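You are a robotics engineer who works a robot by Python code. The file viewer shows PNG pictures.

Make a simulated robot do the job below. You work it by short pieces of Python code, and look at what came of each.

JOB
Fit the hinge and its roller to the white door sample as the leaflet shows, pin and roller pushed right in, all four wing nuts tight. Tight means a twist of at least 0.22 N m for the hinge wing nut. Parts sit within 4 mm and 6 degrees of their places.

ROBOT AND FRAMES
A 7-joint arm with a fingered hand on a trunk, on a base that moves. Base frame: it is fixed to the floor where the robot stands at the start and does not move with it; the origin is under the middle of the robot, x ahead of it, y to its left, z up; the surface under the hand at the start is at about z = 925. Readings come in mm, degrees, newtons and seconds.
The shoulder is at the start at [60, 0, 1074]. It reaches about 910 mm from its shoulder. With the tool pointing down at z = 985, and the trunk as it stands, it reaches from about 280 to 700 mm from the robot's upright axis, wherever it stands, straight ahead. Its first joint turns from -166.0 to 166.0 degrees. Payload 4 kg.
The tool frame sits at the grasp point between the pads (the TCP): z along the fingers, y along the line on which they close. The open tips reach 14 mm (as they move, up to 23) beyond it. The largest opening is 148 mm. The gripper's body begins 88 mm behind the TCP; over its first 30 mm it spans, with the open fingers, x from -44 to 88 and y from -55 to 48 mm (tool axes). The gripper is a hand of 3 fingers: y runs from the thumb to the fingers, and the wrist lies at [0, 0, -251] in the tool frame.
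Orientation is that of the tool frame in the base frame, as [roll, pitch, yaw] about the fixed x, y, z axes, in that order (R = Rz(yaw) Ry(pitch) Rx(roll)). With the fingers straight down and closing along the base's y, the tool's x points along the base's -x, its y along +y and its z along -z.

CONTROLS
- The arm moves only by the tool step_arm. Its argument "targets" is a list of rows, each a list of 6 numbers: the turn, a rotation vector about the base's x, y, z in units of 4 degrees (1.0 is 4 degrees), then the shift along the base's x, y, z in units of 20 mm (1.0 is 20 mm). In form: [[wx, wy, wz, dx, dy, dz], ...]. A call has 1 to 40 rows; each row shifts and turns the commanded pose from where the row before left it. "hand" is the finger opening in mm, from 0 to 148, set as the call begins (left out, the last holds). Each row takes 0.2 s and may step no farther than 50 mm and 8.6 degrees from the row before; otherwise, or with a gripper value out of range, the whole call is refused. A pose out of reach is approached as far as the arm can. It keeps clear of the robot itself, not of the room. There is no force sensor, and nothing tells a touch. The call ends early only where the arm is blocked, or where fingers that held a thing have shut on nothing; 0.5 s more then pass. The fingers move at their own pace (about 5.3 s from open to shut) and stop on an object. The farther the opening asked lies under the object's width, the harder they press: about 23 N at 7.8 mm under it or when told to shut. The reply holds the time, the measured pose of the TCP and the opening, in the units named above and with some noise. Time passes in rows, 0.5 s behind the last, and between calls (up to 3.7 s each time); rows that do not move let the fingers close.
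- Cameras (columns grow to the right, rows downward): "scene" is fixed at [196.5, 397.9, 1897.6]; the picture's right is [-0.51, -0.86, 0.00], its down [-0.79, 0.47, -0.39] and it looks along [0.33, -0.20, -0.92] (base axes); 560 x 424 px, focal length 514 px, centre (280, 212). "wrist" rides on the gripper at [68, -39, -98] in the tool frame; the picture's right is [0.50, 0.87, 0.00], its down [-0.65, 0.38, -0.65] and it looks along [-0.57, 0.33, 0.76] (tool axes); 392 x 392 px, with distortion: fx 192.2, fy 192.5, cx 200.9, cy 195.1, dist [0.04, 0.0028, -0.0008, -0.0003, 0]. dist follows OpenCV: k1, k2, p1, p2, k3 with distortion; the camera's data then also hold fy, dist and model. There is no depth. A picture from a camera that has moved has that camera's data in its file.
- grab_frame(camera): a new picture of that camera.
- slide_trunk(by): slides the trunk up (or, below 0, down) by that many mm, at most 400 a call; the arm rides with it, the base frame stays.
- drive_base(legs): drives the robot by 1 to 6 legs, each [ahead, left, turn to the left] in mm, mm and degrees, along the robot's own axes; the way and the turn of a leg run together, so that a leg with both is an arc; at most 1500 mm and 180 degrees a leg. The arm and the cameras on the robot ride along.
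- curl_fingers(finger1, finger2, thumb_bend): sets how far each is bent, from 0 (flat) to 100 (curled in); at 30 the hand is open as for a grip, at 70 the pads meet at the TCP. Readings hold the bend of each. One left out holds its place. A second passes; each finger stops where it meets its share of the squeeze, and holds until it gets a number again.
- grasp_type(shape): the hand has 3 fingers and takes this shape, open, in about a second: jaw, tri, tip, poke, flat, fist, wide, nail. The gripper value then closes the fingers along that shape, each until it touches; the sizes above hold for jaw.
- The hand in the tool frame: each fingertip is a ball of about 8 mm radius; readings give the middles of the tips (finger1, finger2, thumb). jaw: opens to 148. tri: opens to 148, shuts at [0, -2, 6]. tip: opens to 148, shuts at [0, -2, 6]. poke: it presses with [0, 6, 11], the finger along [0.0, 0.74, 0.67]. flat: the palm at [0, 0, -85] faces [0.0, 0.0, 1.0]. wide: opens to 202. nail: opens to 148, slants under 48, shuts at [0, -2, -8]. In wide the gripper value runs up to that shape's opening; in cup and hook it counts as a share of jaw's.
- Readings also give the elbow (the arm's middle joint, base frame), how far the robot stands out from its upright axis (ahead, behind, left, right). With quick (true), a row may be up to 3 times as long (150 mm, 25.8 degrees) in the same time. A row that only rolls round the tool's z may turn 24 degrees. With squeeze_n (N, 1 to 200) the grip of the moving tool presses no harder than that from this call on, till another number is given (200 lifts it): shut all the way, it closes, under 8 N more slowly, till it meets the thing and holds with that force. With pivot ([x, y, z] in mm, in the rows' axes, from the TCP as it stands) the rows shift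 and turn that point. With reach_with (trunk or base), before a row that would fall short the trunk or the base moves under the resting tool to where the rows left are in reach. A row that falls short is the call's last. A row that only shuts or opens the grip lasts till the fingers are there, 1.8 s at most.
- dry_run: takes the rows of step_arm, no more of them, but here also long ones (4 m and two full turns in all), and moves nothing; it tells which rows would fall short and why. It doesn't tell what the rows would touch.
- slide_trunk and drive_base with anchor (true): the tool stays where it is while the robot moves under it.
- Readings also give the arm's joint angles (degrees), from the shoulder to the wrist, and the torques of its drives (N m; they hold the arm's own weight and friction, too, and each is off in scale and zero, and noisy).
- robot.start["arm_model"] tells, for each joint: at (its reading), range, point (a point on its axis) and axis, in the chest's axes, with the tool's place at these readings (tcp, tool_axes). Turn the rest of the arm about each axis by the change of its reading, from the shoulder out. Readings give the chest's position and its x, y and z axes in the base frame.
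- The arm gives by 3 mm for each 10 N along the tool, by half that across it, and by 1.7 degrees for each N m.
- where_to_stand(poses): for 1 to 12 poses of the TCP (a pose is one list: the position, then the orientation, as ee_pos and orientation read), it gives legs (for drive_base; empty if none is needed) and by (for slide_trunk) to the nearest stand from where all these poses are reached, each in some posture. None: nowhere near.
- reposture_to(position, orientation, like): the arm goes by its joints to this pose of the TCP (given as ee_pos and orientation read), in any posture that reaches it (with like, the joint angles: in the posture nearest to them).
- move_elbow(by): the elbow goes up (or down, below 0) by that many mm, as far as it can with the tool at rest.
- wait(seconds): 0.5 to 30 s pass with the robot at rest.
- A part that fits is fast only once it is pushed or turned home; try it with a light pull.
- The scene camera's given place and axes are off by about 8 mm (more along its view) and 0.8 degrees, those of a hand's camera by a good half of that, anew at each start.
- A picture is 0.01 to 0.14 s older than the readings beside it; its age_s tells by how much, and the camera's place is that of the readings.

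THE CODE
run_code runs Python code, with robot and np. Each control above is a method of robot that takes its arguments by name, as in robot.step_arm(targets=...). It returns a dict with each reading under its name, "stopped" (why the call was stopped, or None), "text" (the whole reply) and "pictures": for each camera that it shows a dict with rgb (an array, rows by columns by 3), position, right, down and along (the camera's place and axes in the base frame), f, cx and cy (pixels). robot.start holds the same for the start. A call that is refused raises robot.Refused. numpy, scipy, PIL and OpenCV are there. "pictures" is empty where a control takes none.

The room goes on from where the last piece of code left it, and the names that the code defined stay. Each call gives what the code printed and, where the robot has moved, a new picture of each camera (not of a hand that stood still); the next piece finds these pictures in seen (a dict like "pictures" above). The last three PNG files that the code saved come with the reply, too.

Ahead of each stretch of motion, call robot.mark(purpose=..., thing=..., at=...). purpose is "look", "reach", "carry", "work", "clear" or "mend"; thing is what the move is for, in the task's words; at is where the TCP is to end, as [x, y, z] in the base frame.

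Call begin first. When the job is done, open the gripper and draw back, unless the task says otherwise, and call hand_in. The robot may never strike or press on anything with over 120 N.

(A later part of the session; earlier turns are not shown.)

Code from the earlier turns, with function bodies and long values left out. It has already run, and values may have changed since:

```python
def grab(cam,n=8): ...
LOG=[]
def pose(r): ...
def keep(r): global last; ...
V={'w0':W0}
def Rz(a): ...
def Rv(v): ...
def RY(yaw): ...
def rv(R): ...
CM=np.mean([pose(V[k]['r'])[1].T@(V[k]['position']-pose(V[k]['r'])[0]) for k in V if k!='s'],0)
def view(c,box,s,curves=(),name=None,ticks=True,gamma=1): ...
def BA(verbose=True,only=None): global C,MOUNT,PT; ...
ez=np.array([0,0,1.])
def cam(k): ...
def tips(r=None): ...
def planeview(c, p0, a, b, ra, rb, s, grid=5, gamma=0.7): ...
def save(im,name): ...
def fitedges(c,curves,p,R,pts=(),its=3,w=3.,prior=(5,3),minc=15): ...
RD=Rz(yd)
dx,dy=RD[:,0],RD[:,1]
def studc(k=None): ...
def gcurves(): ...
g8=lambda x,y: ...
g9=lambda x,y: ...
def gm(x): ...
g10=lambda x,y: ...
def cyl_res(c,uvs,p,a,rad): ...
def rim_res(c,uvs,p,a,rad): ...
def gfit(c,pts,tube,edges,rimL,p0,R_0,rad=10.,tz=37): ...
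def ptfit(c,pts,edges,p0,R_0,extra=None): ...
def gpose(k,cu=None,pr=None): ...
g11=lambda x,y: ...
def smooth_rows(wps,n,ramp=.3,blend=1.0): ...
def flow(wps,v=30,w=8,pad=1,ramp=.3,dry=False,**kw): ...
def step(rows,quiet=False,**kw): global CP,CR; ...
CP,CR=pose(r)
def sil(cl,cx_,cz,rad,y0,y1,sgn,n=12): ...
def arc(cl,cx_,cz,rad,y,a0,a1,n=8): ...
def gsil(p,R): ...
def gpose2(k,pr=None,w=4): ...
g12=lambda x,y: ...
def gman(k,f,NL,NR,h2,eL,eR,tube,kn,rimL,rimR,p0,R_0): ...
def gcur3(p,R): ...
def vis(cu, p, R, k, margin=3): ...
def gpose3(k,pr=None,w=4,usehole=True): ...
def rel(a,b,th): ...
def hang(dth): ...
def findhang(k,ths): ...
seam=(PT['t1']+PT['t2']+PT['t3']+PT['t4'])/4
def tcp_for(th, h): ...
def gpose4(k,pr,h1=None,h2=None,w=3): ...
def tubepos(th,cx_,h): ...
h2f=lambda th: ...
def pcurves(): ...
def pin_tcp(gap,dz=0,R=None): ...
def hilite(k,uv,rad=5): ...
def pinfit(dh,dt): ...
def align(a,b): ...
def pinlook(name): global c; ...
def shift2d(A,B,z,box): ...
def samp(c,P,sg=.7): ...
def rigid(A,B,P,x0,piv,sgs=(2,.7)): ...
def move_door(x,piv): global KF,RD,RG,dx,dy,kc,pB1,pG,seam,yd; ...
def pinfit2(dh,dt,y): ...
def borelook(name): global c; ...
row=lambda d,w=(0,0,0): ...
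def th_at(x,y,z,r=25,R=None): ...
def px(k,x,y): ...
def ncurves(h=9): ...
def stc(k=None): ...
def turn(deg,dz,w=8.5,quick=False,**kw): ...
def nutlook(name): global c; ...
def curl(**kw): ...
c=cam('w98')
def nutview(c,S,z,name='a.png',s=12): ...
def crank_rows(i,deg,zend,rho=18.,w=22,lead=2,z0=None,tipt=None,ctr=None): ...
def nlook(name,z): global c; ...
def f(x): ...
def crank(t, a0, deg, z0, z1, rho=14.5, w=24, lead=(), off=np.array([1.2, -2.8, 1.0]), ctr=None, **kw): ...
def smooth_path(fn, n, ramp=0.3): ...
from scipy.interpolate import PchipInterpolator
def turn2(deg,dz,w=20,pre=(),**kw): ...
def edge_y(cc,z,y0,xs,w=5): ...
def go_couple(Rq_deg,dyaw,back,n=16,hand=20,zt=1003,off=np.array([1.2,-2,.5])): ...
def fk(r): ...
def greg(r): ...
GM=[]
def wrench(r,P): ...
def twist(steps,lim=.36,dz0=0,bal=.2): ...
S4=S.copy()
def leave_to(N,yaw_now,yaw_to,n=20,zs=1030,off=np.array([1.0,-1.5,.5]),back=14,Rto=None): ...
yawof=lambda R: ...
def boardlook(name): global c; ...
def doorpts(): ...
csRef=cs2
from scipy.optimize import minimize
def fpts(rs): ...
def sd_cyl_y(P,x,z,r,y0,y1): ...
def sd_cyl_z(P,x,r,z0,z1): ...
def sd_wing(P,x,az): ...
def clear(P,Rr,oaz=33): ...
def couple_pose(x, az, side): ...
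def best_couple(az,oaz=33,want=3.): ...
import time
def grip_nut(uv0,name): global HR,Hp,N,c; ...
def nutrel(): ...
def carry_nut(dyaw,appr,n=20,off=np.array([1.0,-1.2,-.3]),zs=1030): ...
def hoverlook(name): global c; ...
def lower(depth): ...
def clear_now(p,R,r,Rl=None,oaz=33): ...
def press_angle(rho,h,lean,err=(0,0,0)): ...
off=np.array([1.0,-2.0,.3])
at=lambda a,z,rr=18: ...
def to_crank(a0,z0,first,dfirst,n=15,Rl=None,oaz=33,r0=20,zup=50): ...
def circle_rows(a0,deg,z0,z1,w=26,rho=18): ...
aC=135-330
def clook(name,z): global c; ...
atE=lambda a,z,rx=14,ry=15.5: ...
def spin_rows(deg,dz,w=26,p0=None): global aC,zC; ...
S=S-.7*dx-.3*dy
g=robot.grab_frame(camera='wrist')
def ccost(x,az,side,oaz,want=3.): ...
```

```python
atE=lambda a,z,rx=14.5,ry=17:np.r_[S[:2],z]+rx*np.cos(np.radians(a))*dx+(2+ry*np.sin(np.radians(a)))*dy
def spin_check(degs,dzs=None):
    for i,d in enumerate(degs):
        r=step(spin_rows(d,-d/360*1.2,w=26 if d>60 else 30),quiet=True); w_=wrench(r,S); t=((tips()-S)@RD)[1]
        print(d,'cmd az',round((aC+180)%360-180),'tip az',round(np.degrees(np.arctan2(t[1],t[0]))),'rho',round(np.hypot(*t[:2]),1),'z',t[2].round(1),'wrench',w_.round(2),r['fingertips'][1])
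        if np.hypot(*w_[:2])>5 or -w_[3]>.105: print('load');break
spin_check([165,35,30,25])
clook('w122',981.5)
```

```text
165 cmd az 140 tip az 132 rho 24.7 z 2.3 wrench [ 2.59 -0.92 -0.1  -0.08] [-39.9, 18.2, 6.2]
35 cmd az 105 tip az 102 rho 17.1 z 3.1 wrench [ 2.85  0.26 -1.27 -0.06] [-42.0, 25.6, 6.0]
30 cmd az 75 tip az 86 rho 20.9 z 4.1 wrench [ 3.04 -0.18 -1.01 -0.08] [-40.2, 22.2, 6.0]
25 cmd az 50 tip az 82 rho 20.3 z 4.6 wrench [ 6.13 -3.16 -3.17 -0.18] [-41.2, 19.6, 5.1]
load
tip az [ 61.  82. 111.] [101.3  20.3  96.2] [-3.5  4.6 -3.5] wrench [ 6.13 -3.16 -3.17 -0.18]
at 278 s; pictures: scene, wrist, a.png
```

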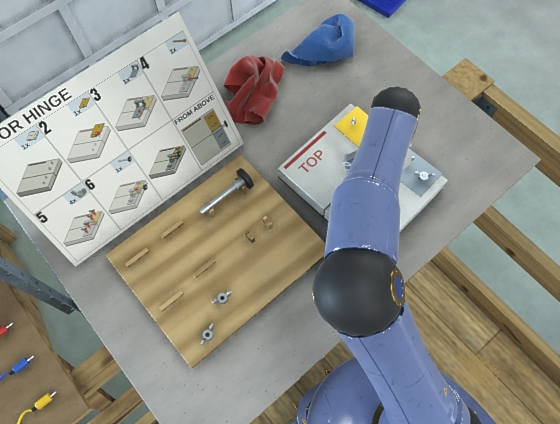

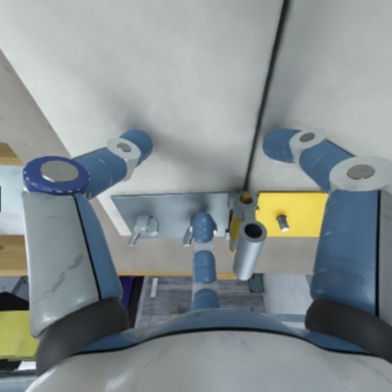

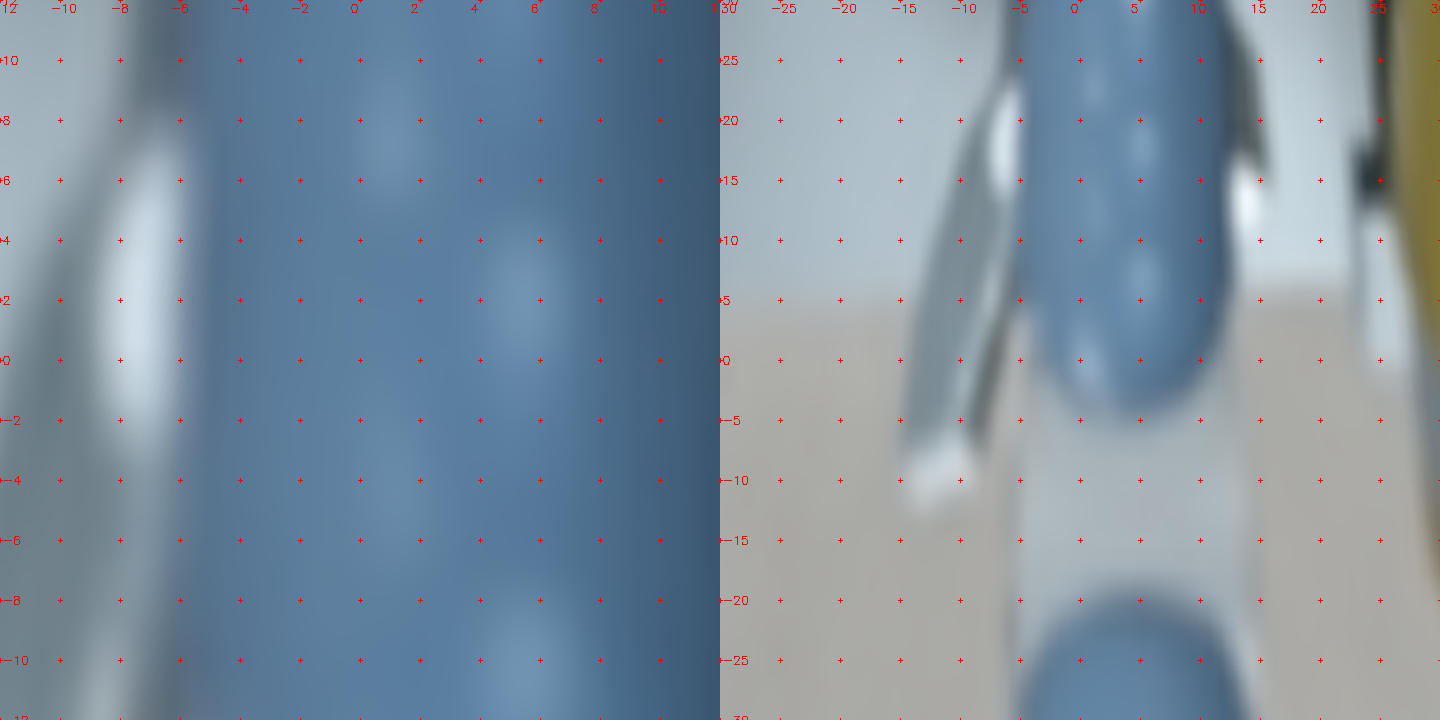

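```python
def plan_stroke(a1,a2,oaz,sides=(1,-1)):
    res=[]
    azs=np.linspace(a1,a2,4)
    for side in sides:
        def f(X): return sum(ccost(X[:5]+(X[5:]-X[:5])*k/3,az,side,oaz) for k,az in enumerate(azs))/4+((X[:4]-X[5:9])**2).sum()/6+((X[4]-X[9])/15)**2
        for x0 in ([13,7,13,3,-14],[12,8,12,5,12],[12,6,15,1,30]):
            o=minimize(f,x0*2,method='L-BFGS-B',bounds=([(11.5,16.5),(-1,8)]*2+[(-55,55)])*2,options={'maxiter':40}); res.append((o.fun,side,o.x))
    res.sort(key=lambda t:t[0])
    for fu,side,X in res[:4]:
        print(round(fu,1),side,X.round(1))
        for k,az in enumerate(azs):
            p,R,r_=couple_pose(X[:5]+(X[5:]-X[:5])*k/3,az,side);P,Rr=fpts(r_);P=p+P@R.T
            print('    ',round(az),'r',round(r_,1),'up',(-R[:,2]).round(2),{k:round(float(v),1) for k,v in clear(P,Rr,oaz).items()})
    return res
t0=time.time();PS=plan_stroke(46,14,33);print(time.time()-t0)
```

```text
4.6 -1 [11.5  6.7 16.5  3.  37.5 11.7  6.6 16.5  3.  29.3]
     46 r 19.2 up [-0.61  0.04  0.79] {'tube': 2.2, 'knuckle': 16.0, 'plate': 7.0, 'outer': 21.8}
     35 r 19.2 up [-0.56  0.14  0.82] {'tube': 2.8, 'knuckle': 15.8, 'plate': 7.0, 'outer': 15.7}
     25 r 19.2 up [-0.49  0.22  0.84] {'tube': 4.5, 'knuckle': 16.2, 'plate': 7.0, 'outer': 10.3}
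     14 r 19.2 up [-0.42  0.27  0.87] {'tube': 6.9, 'knuckle': 15.5, 'plate': 7.0, 'outer': 6.7}
4.6 -1 [11.5  6.6 16.5  2.9 37.7 11.7  6.5 16.5  2.9 29. ]
     46 r 19.2 up [-0.62  0.04  0.79] {'tube': 2.2, 'knuckle': 16.0, 'plate': 6.9, 'outer': 21.7}
     35 r 19.2 up [-0.56  0.14  0.82] {'tube': 2.8, 'knuckle': 15.7, 'plate': 6.9, 'outer': 15.6}
     25 r 19.2 up [-0.49  0.21  0.84] {'tube': 4.4, 'knuckle': 16.0, 'plate': 6.9, 'outer': 10.4}
     14 r 19.2 up [-0.41  0.27  0.87] {'tube': 6.7, 'knuckle': 15.5, 'plate': 6.9, 'outer': 6.7}
15.7 1 [11.5  8.  11.5  5.4 13.2 11.5  8.  11.5  4.6 -7.7]
     46 r 16.7 up [ 0.22 -0.11  0.97] {'tube': 2.1, 'knuckle': 18.8, 'plate': 9.4, 'outer': 3.7}
     35 r 16.7 up [ 0.07 -0.13  0.99] {'tube': 1.4, 'knuckle': 17.6, 'plate': 9.2, 'outer': -0.8}
     25 r 16.7 up [-0.06 -0.09  0.99] {'tube': 0.7, 'knuckle': 16.3, 'plate': 8.9, 'outer': -0.8}
     14 r 16.8 up [-0.18 -0.01  0.98] {'tube': -0.2, 'knuckle': 15.1, 'plate': 7.0, 'outer': 4.1}
15.7 1 [11.5  8.  11.5  5.4 13.2 11.5  8.  11.5  4.6 -7.7]
     46 r 16.7 up [ 0.22 -0.11  0.97] {'tube': 2.1, 'knuckle': 18.8, 'plate': 9.4, 'outer': 3.7}
     35 r 16.7 up [ 0.07 -0.13  0.99] {'tube': 1.4, 'knuckle': 17.6, 'plate': 9.2, 'outer': -0.8}
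     25 r 16.7 up [-0.06 -0.09  0.99] {'tube': 0.7, 'knuckle': 16.3, 'plate': 8.9, 'outer': -0.8}
     14 r 16.8 up [-0.18 -0.01  0.98] {'tube': -0.2, 'knuckle': 15.1, 'plate': 7.0, 'outer': 4.1}
11.74466609954834
at 278 s; pictures: none, as the robot has not moved
```

```python
Xc=np.array([12,6.6,16,3,36.]);
def cpose(az,X,side,phi,Rl=None):
    Rl=RD if Rl is None else Rl
    p,R,r_=couple_pose(X,az,side); return np.r_[S[:2],981.5]+Rl@p,Rl@R@Rz(phi),r_
for az in(52,48,40,30,20,12):
    p,R,r_=cpose(az,Xc,-1,-120); print(az,r_,clear_now(p,R,r_),clear_now(p+RD@[-2,0,8],R,r_)['tube'],clear_now(p+RD@[-4,0,17],R,r_)['tube'])
pA,RA,rA=cpose(50,Xc,-1,-120)
def to_couple(pH,RH,back,via,n=17,Rl=None,oaz=33,rend=19.):
    P0=CP.copy();R0_=CR.copy();w=rv(RH@CR.T);Pe=pH-off
    pp=PchipInterpolator([0,.05,.25,.78,1],np.array([P0,P0+back+3*ez,P0+back+46*ez,Pe+via,Pe]))
    yy=PchipInterpolator([0,.17,.85,1],[0,0,1,1])
    rows=smooth_path(lambda t:(pp(t),Rv(float(yy(t))*w)@R0_),n,.12);p,R=CP.copy(),CR.copy();out=[]
    for i,x in enumerate(rows):
        p=p+20*np.array(x[3:]);R=Rv(4*np.array(x[:3]))@R;out.append(min(clear_now(p+off,R,max(rend,48-14*(.2*(i+1)+.25)),Rl,oaz).values()))
    a=np.array(rows); print(w,np.linalg.norm(a[:,:3],axis=1).max()*4,np.linalg.norm(a[:,3:],axis=1).max()*20,out); return rows
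rows=to_couple(pA+RD@[-4,0,17],RA,RD@[-6,0,0],RD@[-6,2,16]); print(robot.dry_run(targets=rows)['text'])
```

```text
52 19.14610491283628 {'tube': 0.2, 'knuckle': 14.5, 'plate': 7.0, 'outer': 19.3} 3.7 9.0
48 19.14610491283627 {'tube': 0.7, 'knuckle': 14.8, 'plate': 7.0, 'outer': 21.6} 4.1 9.4
40 19.146104912836275 {'tube': 2.1, 'knuckle': 15.5, 'plate': 7.0, 'outer': 18.2} 5.3 10.4
30 19.146104912836275 {'tube': 4.3, 'knuckle': 16.9, 'plate': 7.0, 'outer': 11.3} 7.4 12.3
20 19.146104912836275 {'tube': 7.2, 'knuckle': 16.4, 'plate': 7.0, 'outer': 5.4} 10.0 14.6
12 19.146104912836275 {'tube': 9.7, 'knuckle': 14.9, 'plate': 7.0, 'outer': 3.7} 12.4 16.8
[ 26.52 -31.71 -36.99] 8.14570535482368 18.624991324754888 [2.8, 7.2, 19.5, 24.1, 27.5, 28.6, 22.4, 16.9, 18.5, 20.9, 22.7, 23.7, 23.2, 19.7, 14.5, 10.5, 9.2]
every row is in reach
fingertips at the last pose, as now bent (base frame): [[552.0, -60.0, 1036.0], [495.0, -98.0, 989.0], [490.0, -20.0, 998.0]]
at 278 s; pictures: scene, wrist
```

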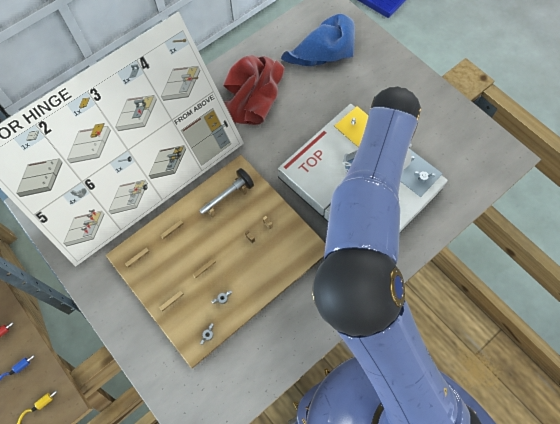

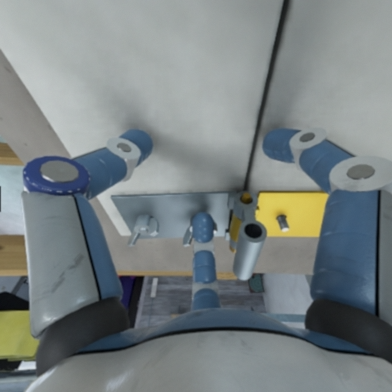

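```python
Xc=np.array([12,6.6,16,3.5,38.5]); pA,RA,rA=cpose(52,Xc,-1,-120); print(clear_now(pA,RA,rA))
rows=to_couple(pA+RD@[-4,0,17],RA,RD@[-6,0,0],RD@[-6,2,16])
robot.mark(purpose='reach',thing='wing nut',at=[float(x) for x in pA])
r=step(rows,hand=22,quick=True); clook('w123',981.5); print((tips()-np.r_[S[:2],981.5])@RD, c['tp']-CP)
```

```text
{'tube': 1.4, 'knuckle': 16.0, 'plate': 7.5, 'outer': 18.9}
[ 27.28 -33.85 -34.62] 8.160441265228831 18.624991324754888 [2.8, 7.2, 19.5, 24.1, 27.4, 28.5, 22.8, 17.5, 19.1, 21.7, 23.7, 24.8, 24.4, 21.0, 15.7, 11.6, 10.3]
t 282.5 stop None | pos [ 508.1  -61.  1012.8] err [ 0.77 -1.32 -1.05] rerr [-0.15  0.13 -0.12] | gap 22.6 bend [64.0, 64.0, 64.0] 
   tips [[16.4, 9.2, 5.8], [-16.9, 9.3, 6.3], [0.6, -19.5, 5.8]] 
   q [3.7, 27.1, -55.5, 111.5, 72.4, 61.2, -41.8] tq [-0.52, -15.86, -2.37, -5.74, 0.57, 0.09, -0.04]
tip az [ -16. -113.  102.] [17.2 18.6 16.4] [37.6 17.9 21.8] wrench [-3.5   1.57 10.74  0.07]
[[ 16.51  -4.68  38.41]
 [ -7.27 -17.15  18.7 ]
 [ -3.33  16.09  22.64]] [ 1.61 -0.32 -0.64]
at 283 s; pictures: scene, wrist, a.png
```

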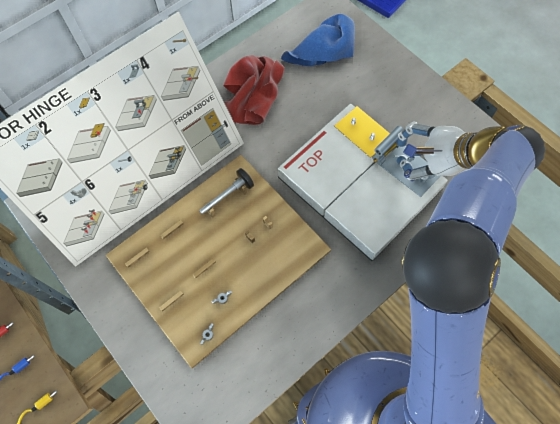

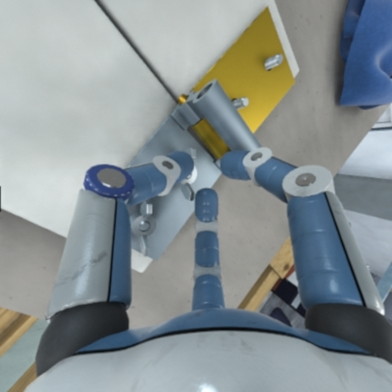

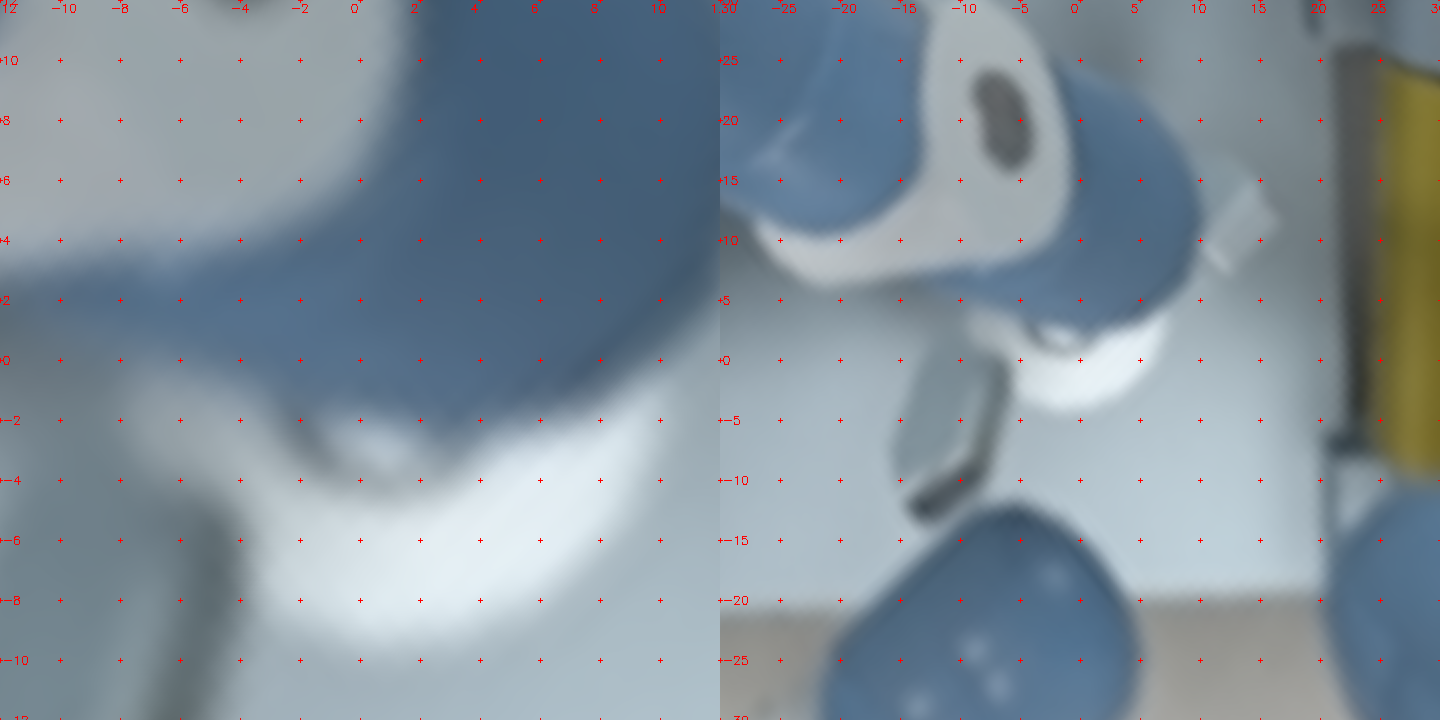

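```python
def refit(extra):
    global GM
    L2=[r_ for r_ in LOG if 'joint torques' in r_]+list(extra)*8; Ys=np.array([greg(r_) for r_ in L2]); Tq_=np.array([r_['joint torques'] for r_ in L2]); n=len(extra)*8
    for j in range(7):
        A=np.c_[Ys[:,j],np.ones(len(L2))]; sg=[.3,.6,.25,.5,.12,.12,.03][j]; x=GM[j].copy()
        for it in range(25):
            w=1/(1+((A@x-Tq_[:,j])/sg)**2); w[len(w)-n:]=1; sw=np.sqrt(w)/sg
            x=np.linalg.lstsq(np.r_[A*sw[:,None],np.eye(22)/100],np.r_[Tq_[:,j]*sw,np.zeros(22)],rcond=None)[0]
        GM[j]=x
FREE=[LOG[-1]]; refit(FREE); print(wrench(last,S),[wrench(V[k]['r'],P_).round(2) for k,P_ in(('w111',S4),('w122',S),('w114',S))])
S=S+1.1*dx-.3*dy
r=flow([(CP+RD@[3.6,-1,-6],None),(CP+RD@[4.8,-1.3,-15.5],None)],v=6,pad=0); clook('w124',981.5); print((tips()-np.r_[S[:2],981.5])@RD,clear_now(c['tp'],c['tR'],19.2))
```

```text
[0.02 0.05 0.01 0.  ] [array([ 2.27, -2.19, -1.77, -0.45]), array([ 5.9 , -2.85, -2.29, -0.16]), array([-0.05,  0.04,  0.77, -0.01])]
t 283.7 stop None | pos [513.6 -60.2 996.5] err [ 1.3  -0.36 -1.85] rerr [-0.15  0.13 -0.12] | gap 22.6 bend [64.0, 64.0, 64.0] 
   tips [[16.4, 9.2, 5.8], [-16.9, 9.3, 6.3], [0.6, -19.5, 5.8]] 
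   q [4.9, 29.0, -53.8, 111.7, 74.8, 60.6, -43.8] tq [-0.18, -15.96, -2.48, -5.72, 0.58, 0.15, -0.03]
tip az [-13. -99.  86.] [21.5 17.6 15.9] [21.3  1.6  5.5] wrench [-0.09 -0.06  0.09  0.  ]
[[ 20.95  -4.86  22.11]
 [ -2.83 -17.33   2.4 ]
 [  1.11  15.91   6.34]] {'tube': -0.1, 'knuckle': 14.6, 'plate': 6.8, 'outer': 20.1}
at 284 s; pictures: scene, wrist, a.png
```

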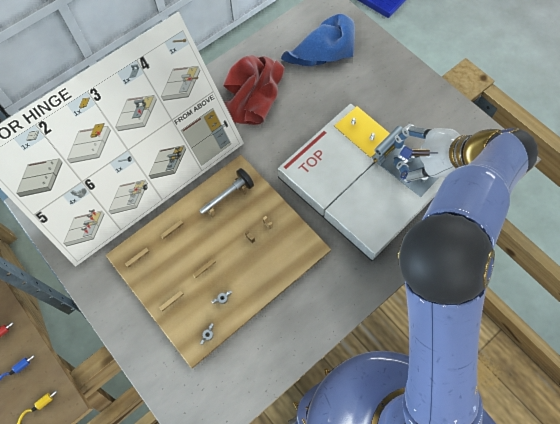

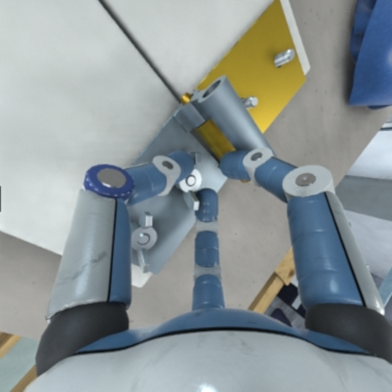

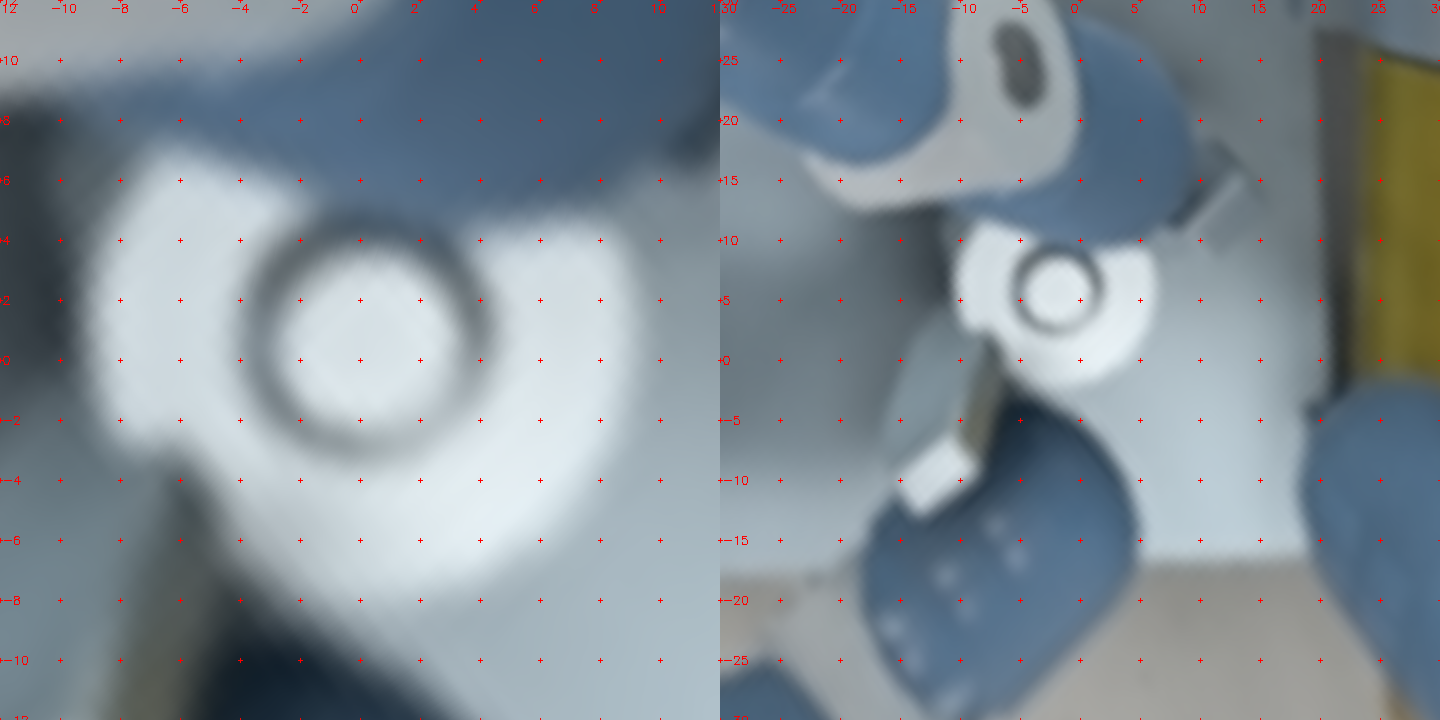

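```python
FREE.append(LOG[-1]); refit(FREE)
S=S+.8*dy
Hp=(np.r_[S[:2],986]-c['tp'])@c['tR']
robot.mark(purpose='work',thing='wing nut',at=[float(x) for x in CP])
r=turn2(24,.8,w=7); print(wrench(r,S))
twist([8],bal=.15)
clook('w125',981.5); print((tips()-np.r_[S[:2],981.5])@RD,clear_now(c['tp'],c['tR'],19.2))
```

```text
t 285.2 stop None | pos [512.4 -62.5 999.1] err [ 1.4  -1.07 -0.05] rerr [-0.08  0.18  0.28] | gap 21.4 bend [64.0, 63.0, 64.0] 
   tips [[16.4, 9.2, 5.8], [-16.6, 12.1, 5.7], [0.0, -19.9, 6.8]] 
   q [-9.8, 22.7, -60.3, 121.6, 80.5, 39.4, -27.7] tq [-0.75, -13.3, -2.14, -7.02, 0.81, -0.06, 0.04]
[ 1.28 -0.03  3.83 -0.11]
8 wrench [-1.11  2.38  6.63 -0.25] err [ 0.5  0.2 -0.8] 0.42 az [ -48. -130.   60.] [20.8 20.2 15.5] [23.2  4.6  6.5] None
tip az [ -48. -130.   60.] [20.8 20.2 15.5] [23.2  4.6  6.5] wrench [-1.11  2.38  6.63 -0.25]
[[ 13.79 -15.58  24.03]
 [-13.13 -15.39   5.37]
 [  7.62  13.47   7.34]] {'tube': 8.0, 'knuckle': 16.9, 'plate': 8.4, 'outer': 5.2}
at 286 s; pictures: scene, wrist, a.png
```

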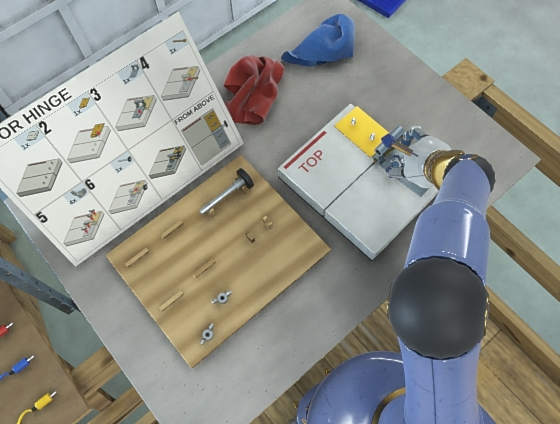

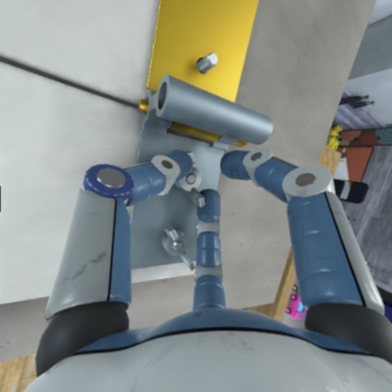

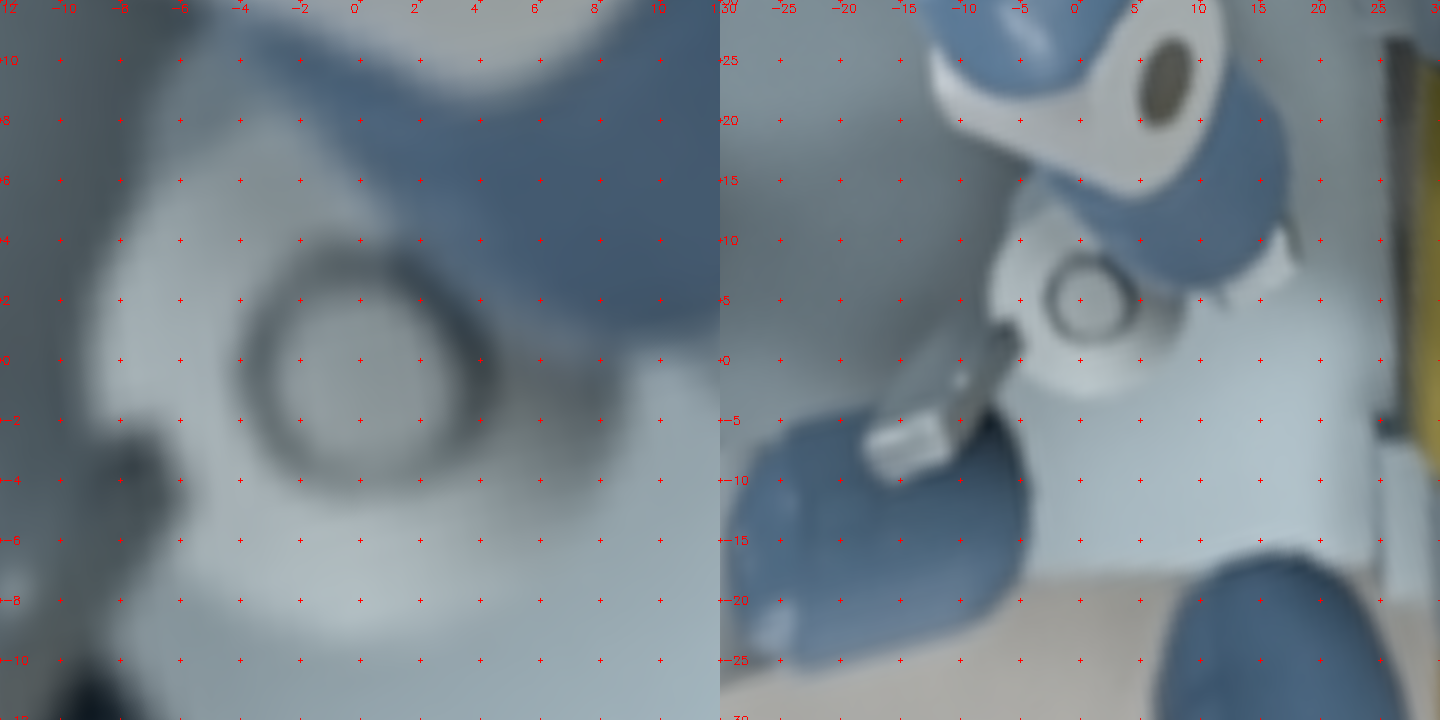

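```python
sh=RD@[1.3,.4,-1.0]
r=step([row(sh*f,[0,0,-11*f]) for f in(.35,.35,.3)],pivot=[float(x) for x in CR@Hp])
clook('w126',981.5); print((tips()-np.r_[S[:2],981.5])@RD,clear_now(c['tp'],c['tR'],19.2))
```

```text
t 287.2 stop None | pos [511.5 -63.3 997.2] err [ 0.94 -1.72 -0.95] rerr [-0.12 -0.19  0.42] | gap 23.4 bend [64.0, 63.0, 63.0] 
   tips [[16.4, 9.2, 5.8], [-15.7, 12.3, 5.9], [-0.1, -20.6, 6.0]] 
   q [-21.6, 20.9, -64.1, 125.2, 80.7, 22.3, -8.4] tq [-0.97, -10.73, -1.75, -7.45, 0.76, -0.22, 0.2]
tip az [ -59. -133.   41.] [23.  21.5 15. ] [22.1  3.9  5.4] wrench [ 1.65  1.6   6.16 -0.28]
[[ 11.74 -19.82  22.93]
 [-14.58 -15.77   4.74]
 [ 11.23   9.88   6.24]] {'tube': 10.7, 'knuckle': 14.2, 'plate': 8.0, 'outer': 3.6}
at 287 s; pictures: scene, wrist, a.png
```

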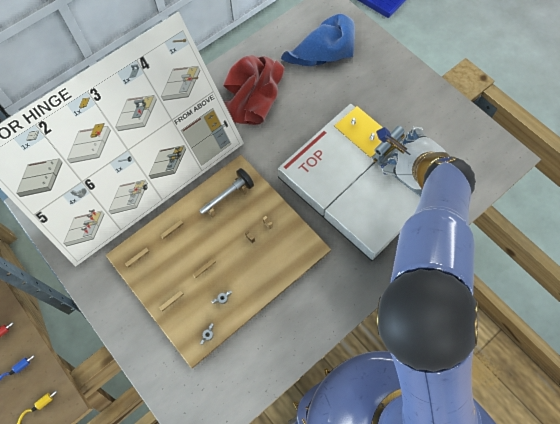

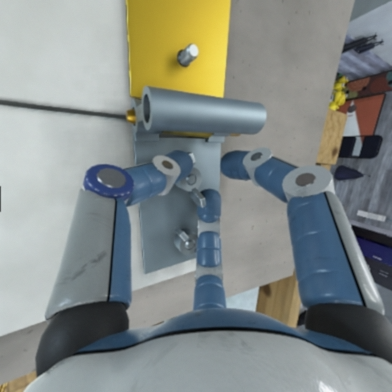

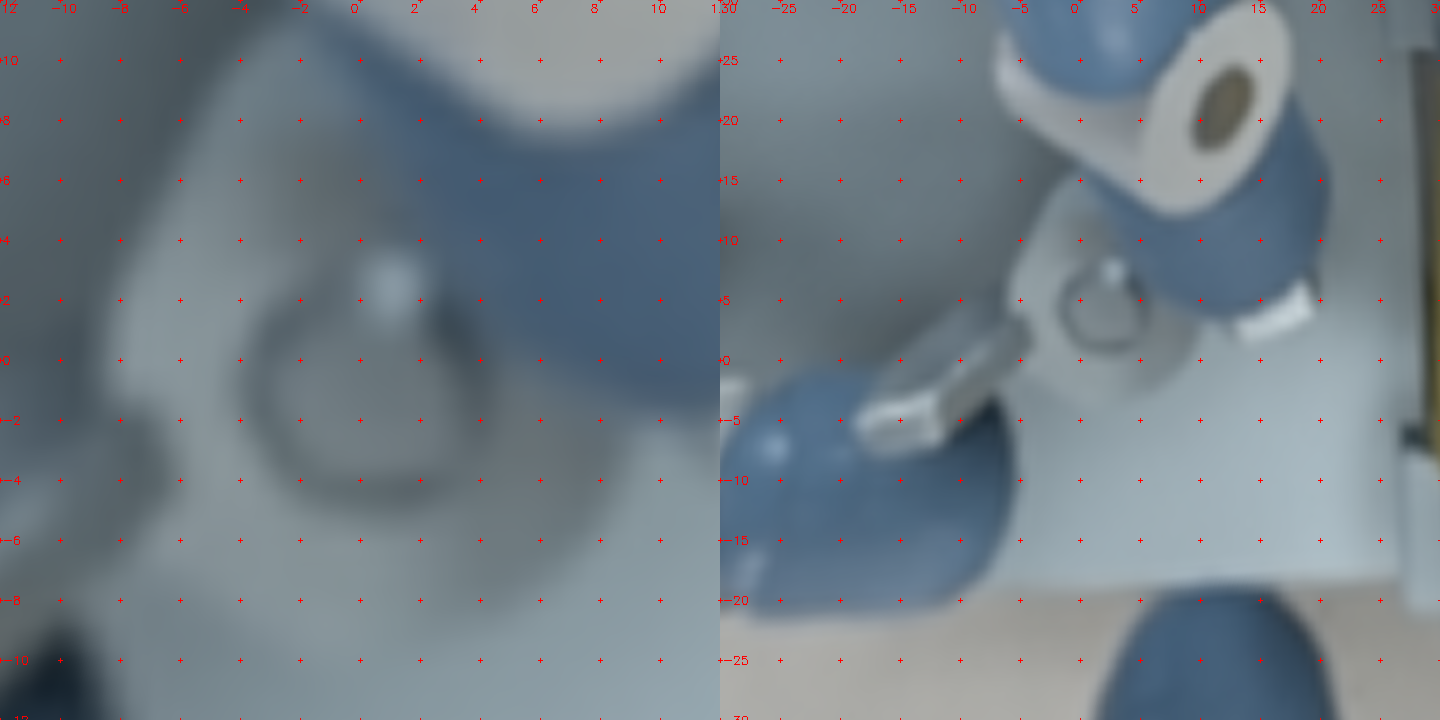

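```python
sh=RD@[.5,.2,0]; ax=ez*.6-CR[:,2]*.5
r=step([row(sh*f,-6*f*ax) for f in(.5,.5)],pivot=[float(x) for x in CR@Hp])
clook('w127',981.5); print((tips()-np.r_[S[:2],981.5])@RD,clear_now(c['tp'],c['tR'],19.2))
for n_ in('n2b','n4'): print(n_,PT[n_])
save(np.hstack([planeview(cam(k),np.r_[PT[n_][:2],z],np.array([1.,0,0]),np.array([0,1.,0]),(-25,25),(-25,25),9,gamma=.8) for k,n_,z in(('w112','n2b',947.7),('w112','n2b',957.7),('w112','n4',947.7),('w112','n4',957.7))]),'b.png')
```

```text
t 288.1 stop None | pos [511.  -63.6 997.2] err [ 0.67 -1.89 -0.83] rerr [-0.13  0.06  0.69] | gap 22.8 bend [64.0, 64.0, 64.0] 
   tips [[16.4, 9.2, 5.8], [-15.7, 12.3, 5.9], [-0.1, -20.6, 6.0]] 
   q [-24.5, 21.9, -66.0, 125.1, 78.7, 20.5, 0.7] tq [-1.51, -11.6, -1.57, -9.04, 1.04, -0.08, 0.29]
tip az [ -66. -138.   35.] [23.3 21.3 15.1] [22.   3.4  6. ] wrench [ 3.46  2.18  8.47 -0.33]
[[  9.61 -21.26  22.75]
 [-15.84 -14.18   4.25]
 [ 12.34   8.74   6.84]] {'tube': 9.9, 'knuckle': 13.4, 'plate': 7.6, 'outer': 1.4}
n2b [461.84 383.35 948.01]
n4 [416.84 438.14 947.85]
at 288 s; pictures: scene, wrist, a.png, b.png
```

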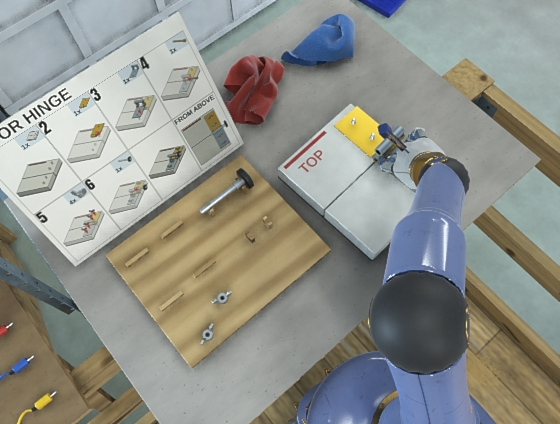

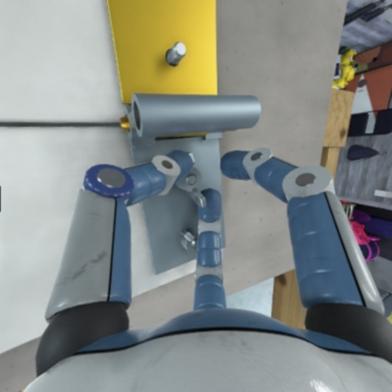

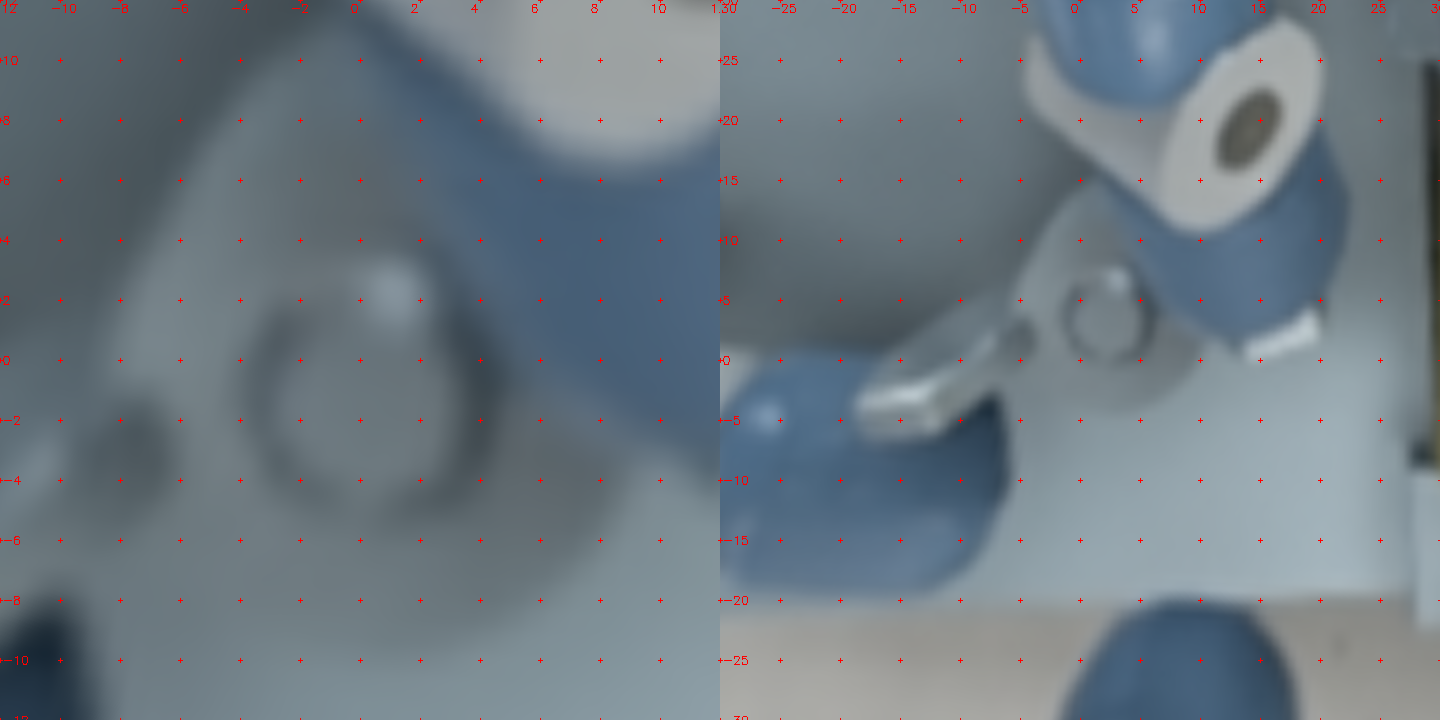

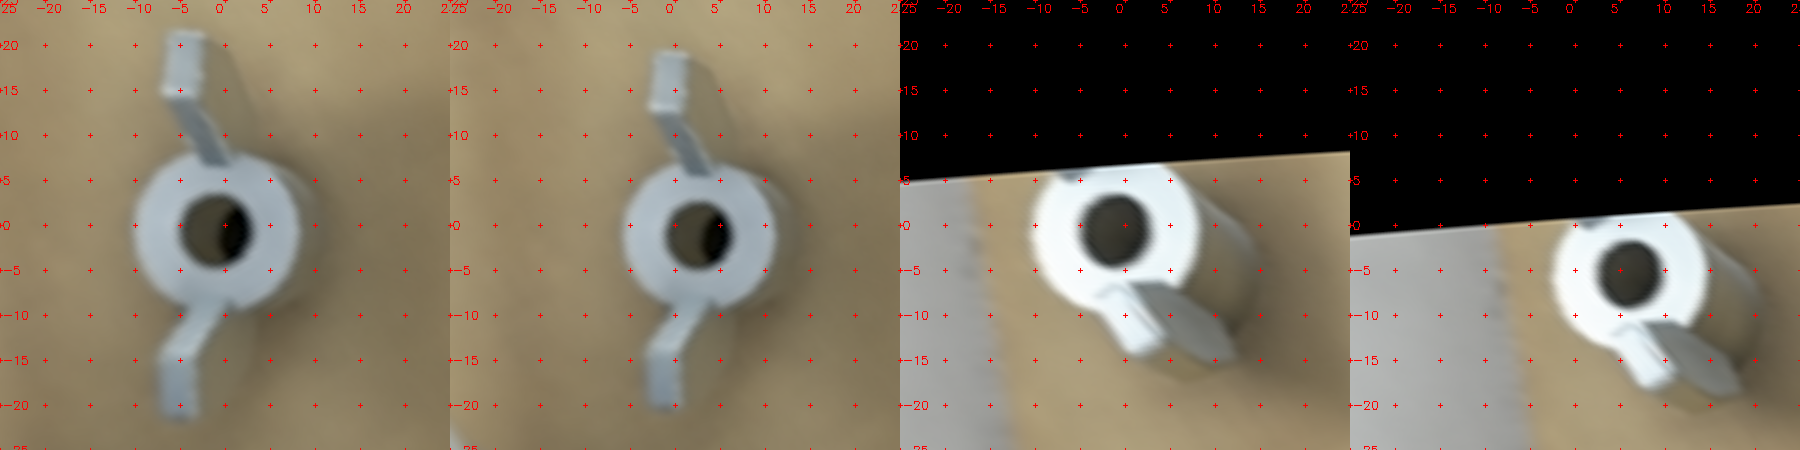

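```python
S3=S.copy()
P_a=plan_stroke(46,7,None,sides=(1,))
P_b=plan_stroke(104,67,None,sides=(1,))
```

```text
2.4 1 [ 12.1   7.6  13.9   0.7  -8.6  11.5   8.   13.8   0.3 -12.3]
     46 r 18.5 up [-0.18 -0.18  0.97] {'tube': 12.4, 'knuckle': 22.4, 'plate': 4.1, 'outer': 2.9}
     33 r 18.4 up [-0.24 -0.14  0.96] {'tube': 7.9, 'knuckle': 19.4, 'plate': 3.5, 'outer': 8.3}
     20 r 18.4 up [-0.29 -0.08  0.95] {'tube': 4.2, 'knuckle': 16.8, 'plate': 3.0, 'outer': 16.8}
     7 r 18.3 up [-0.32  0.    0.95] {'tube': 1.5, 'knuckle': 14.8, 'plate': 2.5, 'outer': 25.5}
2.4 1 [ 12.1   7.6  13.9   0.7  -8.6  11.5   8.   13.8   0.3 -12.3]
     46 r 18.5 up [-0.18 -0.18  0.97] {'tube': 12.4, 'knuckle': 22.4, 'plate': 4.1, 'outer': 2.9}
     33 r 18.4 up [-0.24 -0.14  0.96] {'tube': 7.9, 'knuckle': 19.4, 'plate': 3.5, 'outer': 8.3}
     20 r 18.4 up [-0.29 -0.08  0.95] {'tube': 4.2, 'knuckle': 16.8, 'plate': 3.0, 'outer': 16.8}
     7 r 18.3 up [-0.32  0.    0.95] {'tube': 1.5, 'knuckle': 14.8, 'plate': 2.5, 'outer': 25.5}
2.4 1 [ 12.1   7.6  13.9   0.7  -8.6  11.5   8.   13.8   0.3 -12.3]
     46 r 18.5 up [-0.18 -0.18  0.97] {'tube': 12.4, 'knuckle': 22.4, 'plate': 4.1, 'outer': 2.9}
     33 r 18.4 up [-0.24 -0.14  0.96] {'tube': 7.9, 'knuckle': 19.4, 'plate': 3.5, 'outer': 8.3}
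     20 r 18.4 up [-0.29 -0.08  0.95] {'tube': 4.2, 'knuckle': 16.8, 'plate': 3.0, 'outer': 16.8}
     7 r 18.3 up [-0.32  0.    0.95] {'tube': 1.5, 'knuckle': 14.8, 'plate': 2.5, 'outer': 25.5}
3.1 1 [ 13.9  -0.9  11.9   8.  -11.2  13.9  -0.4  12.4   7.6  -7.9]
     104 r 18.7 up [-0.33  0.04  0.94] {'tube': 0.9, 'knuckle': 14.0, 'plate': 2.3, 'outer': 25.1}
     92 r 18.7 up [-0.3   0.11  0.95] {'tube': 3.5, 'knuckle': 16.0, 'plate': 2.8, 'outer': 16.4}
     79 r 18.7 up [-0.24  0.17  0.95] {'tube': 6.9, 'knuckle': 18.5, 'plate': 3.3, 'outer': 8.3}
     67 r 18.8 up [-0.18  0.21  0.96] {'tube': 11.3, 'knuckle': 21.4, 'plate': 3.6, 'outer': 3.0}
3.1 1 [ 13.9  -0.9  11.9   8.  -11.2  13.9  -0.4  12.4   7.6  -7.9]
     104 r 18.7 up [-0.33  0.04  0.94] {'tube': 0.9, 'knuckle': 14.0, 'plate': 2.3, 'outer': 25.1}
     92 r 18.7 up [-0.3   0.11  0.95] {'tube': 3.5, 'knuckle': 16.0, 'plate': 2.8, 'outer': 16.4}
     79 r 18.7 up [-0.24  0.17  0.95] {'tube': 6.9, 'knuckle': 18.5, 'plate': 3.3, 'outer': 8.3}
     67 r 18.8 up [-0.18  0.21  0.96] {'tube': 11.3, 'knuckle': 21.4, 'plate': 3.6, 'outer': 3.0}
153.5 1 [12.2  8.  12.7  5.4 55.  13.2  8.  16.5 -1.  35.6]
     104 r 17.6 up [0.57 0.59 0.57] {'tube': -3.5, 'knuckle': -6.0, 'plate': 9.4, 'outer': 29.9}
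     92 r 18.5 up [0.67 0.35 0.65] {'tube': -4.2, 'knuckle': -6.2, 'plate': 7.3, 'outer': 32.8}
     79 r 19.5 up [0.68 0.1  0.73] {'tube': -7.3, 'knuckle': -4.7, 'plate': 5.1, 'outer': 30.4}
     67 r 20.5 up [ 0.6  -0.13  0.79] {'tube': -4.6, 'knuckle': -0.9, 'plate': 3.0, 'outer': 23.3}
at 288 s; pictures: none, as the robot has not moved
```

```python
def leave_to2(N,Rto,lift,n=22,zs=1035,back=12,Rl=None,oaz=33,off=np.array([1.4,-1.5,-.5])):
    P0=CP.copy();R0_=CR.copy(); pv=CP+CR@Hp
    P1=pv+Rz(back)@(P0-pv); G=np.r_[N[:2],975.5]-off; R1=Rz(back)@CR; w=rv(Rto@R1.T)
    mid=np.r_[(P1+lift)[:2]*.82+G[:2]*.18,zs]; m2=np.r_[P1[:2]*.12+G[:2]*.88,1012]
    pp=PchipInterpolator([0,.07,.2,.37,.83,1],np.array([P0,P1+ez,P1+lift,mid,m2,G]))
    y1=PchipInterpolator([0,.07,1],[0,back,back]); y2=PchipInterpolator([0,.19,.9,1],[0,0,1,1])
    rows=smooth_path(lambda t:(pp(t),Rv(float(y2(t))*w)@Rz(float(y1(t)))@R0_),n,.12);p,R=CP.copy(),CR.copy();out=[]
    for i,x in enumerate(rows[:10]):
        p=p+20*np.array(x[3:]);R=Rv(4*np.array(x[:3]))@R;out.append(min(clear_now(p+[1,-1.5,0],R,min(25,19+14*(.2*(i+1)+.25)),Rl,oaz).values()))
    a=np.array(rows); print(w,np.linalg.norm(a[:,:3],axis=1).max()*4,np.linalg.norm(a[:,3:],axis=1).max()*20,out); return rows
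N=np.r_[PT['n2b'][:2]+[-.6,-.6],947.7]; yN=89.
rows=leave_to2(N,RY(yN-300),RD@[-2,0,30],zs=1042); print(robot.dry_run(targets=rows)['text'])
```

```text
[ 22.52  32.03 -27.49] 6.4732652241353925 40.75030317590942 [-0.6, 1.3, 3.6, 11.5, 14.2, 16.7, 20.4, 30.3, 41.7, 49.8]
every row is in reach
fingertips at the last pose, as now bent (base frame): [[470.0, 367.0, 969.0], [441.0, 381.0, 969.0], [472.0, 400.0, 969.0]]
at 288 s; pictures: scene, wrist
```

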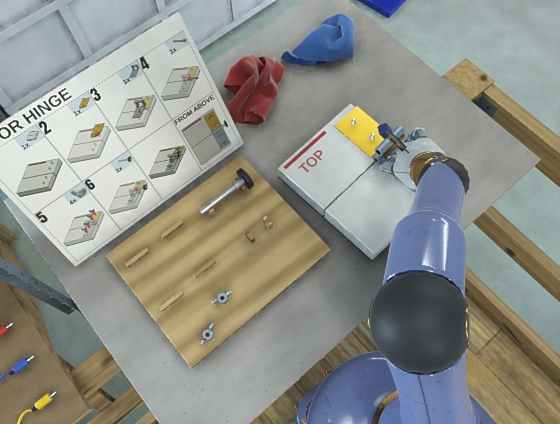

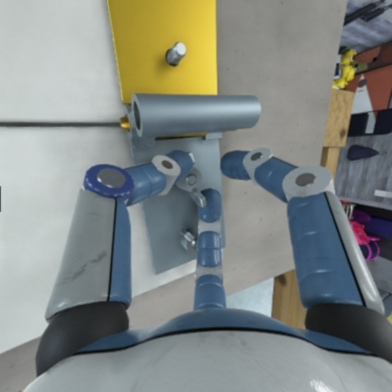

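```python
pv=CP+CR@Hp; P1=pv+Rz(12)@(CP-pv); R1=Rz(12)@CR
robot.mark(purpose='clear',thing='wing nut',at=[float(x) for x in P1+28*ez])
flow([(P1+2*ez,R1),(P1+RD@[-1,0,26],R1)],v=12,w=7,pad=0,quiet=True)
G=np.r_[N[:2],975.5]-[1.4,-1.5,-.5]; Rto=RY(yN-300); P0=CP.copy();R0_=CR.copy();w=rv(Rto@CR.T)
pp=PchipInterpolator([0,.2,.8,1],np.array([P0,np.r_[P0[:2]*.85+G[:2]*.15,1042],np.r_[P0[:2]*.12+G[:2]*.88,1012],G])); y2=PchipInterpolator([0,.9,1],[0,1,1])
rows=smooth_path(lambda t:(pp(t),Rv(float(y2(t))*w)@R0_),19,.2); a=np.array(rows); print(np.linalg.norm(a[:,:3],axis=1).max()*4,np.linalg.norm(a[:,3:],axis=1).max()*20)
robot.mark(purpose='reach',thing='wing nut',at=[float(N[0]),float(N[1]),951.])
r=step(rows,hand=34); boardlook('w128')
s=grab('scene',10); cs2=dict(C['s']); cs2['rgb']=s['rgb']
xs=rigid(csRef,cs2,doorpts(),[0,0,0],np.r_[seam[:2],967],sgs=(1.5,.7))
view(cs2,(330,95,460,205),8,studc(),'b.png')
```

```text
5.536981146759893 41.72429827267396
t 294.6 stop None | pos [461.9 383.1 975.7] err [ 2.06 -1.15 -0.3 ] rerr [-0.26  0.15 -0.1 ] | gap 33.1 bend [61.0, 61.0, 61.0] 
   tips [[20.8, 11.4, 5.4], [-21.5, 11.9, 7.1], [-0.6, -25.4, 5.6]] 
   q [-82.9, 54.2, -89.1, 108.8, 55.7, 78.5, 99.0] tq [-0.62, -16.99, -5.45, -3.77, 0.13, -0.13, -0.07]
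[[-19.96 -12.91  22.66]
 [  0.82  23.94  20.96]
 [ 22.61 -12.85  22.27]]
rigid [ 0.04  0.02 -0.01] med 0.5113540430062784
at 295 s; pictures: scene, wrist, a.png, b.png
```

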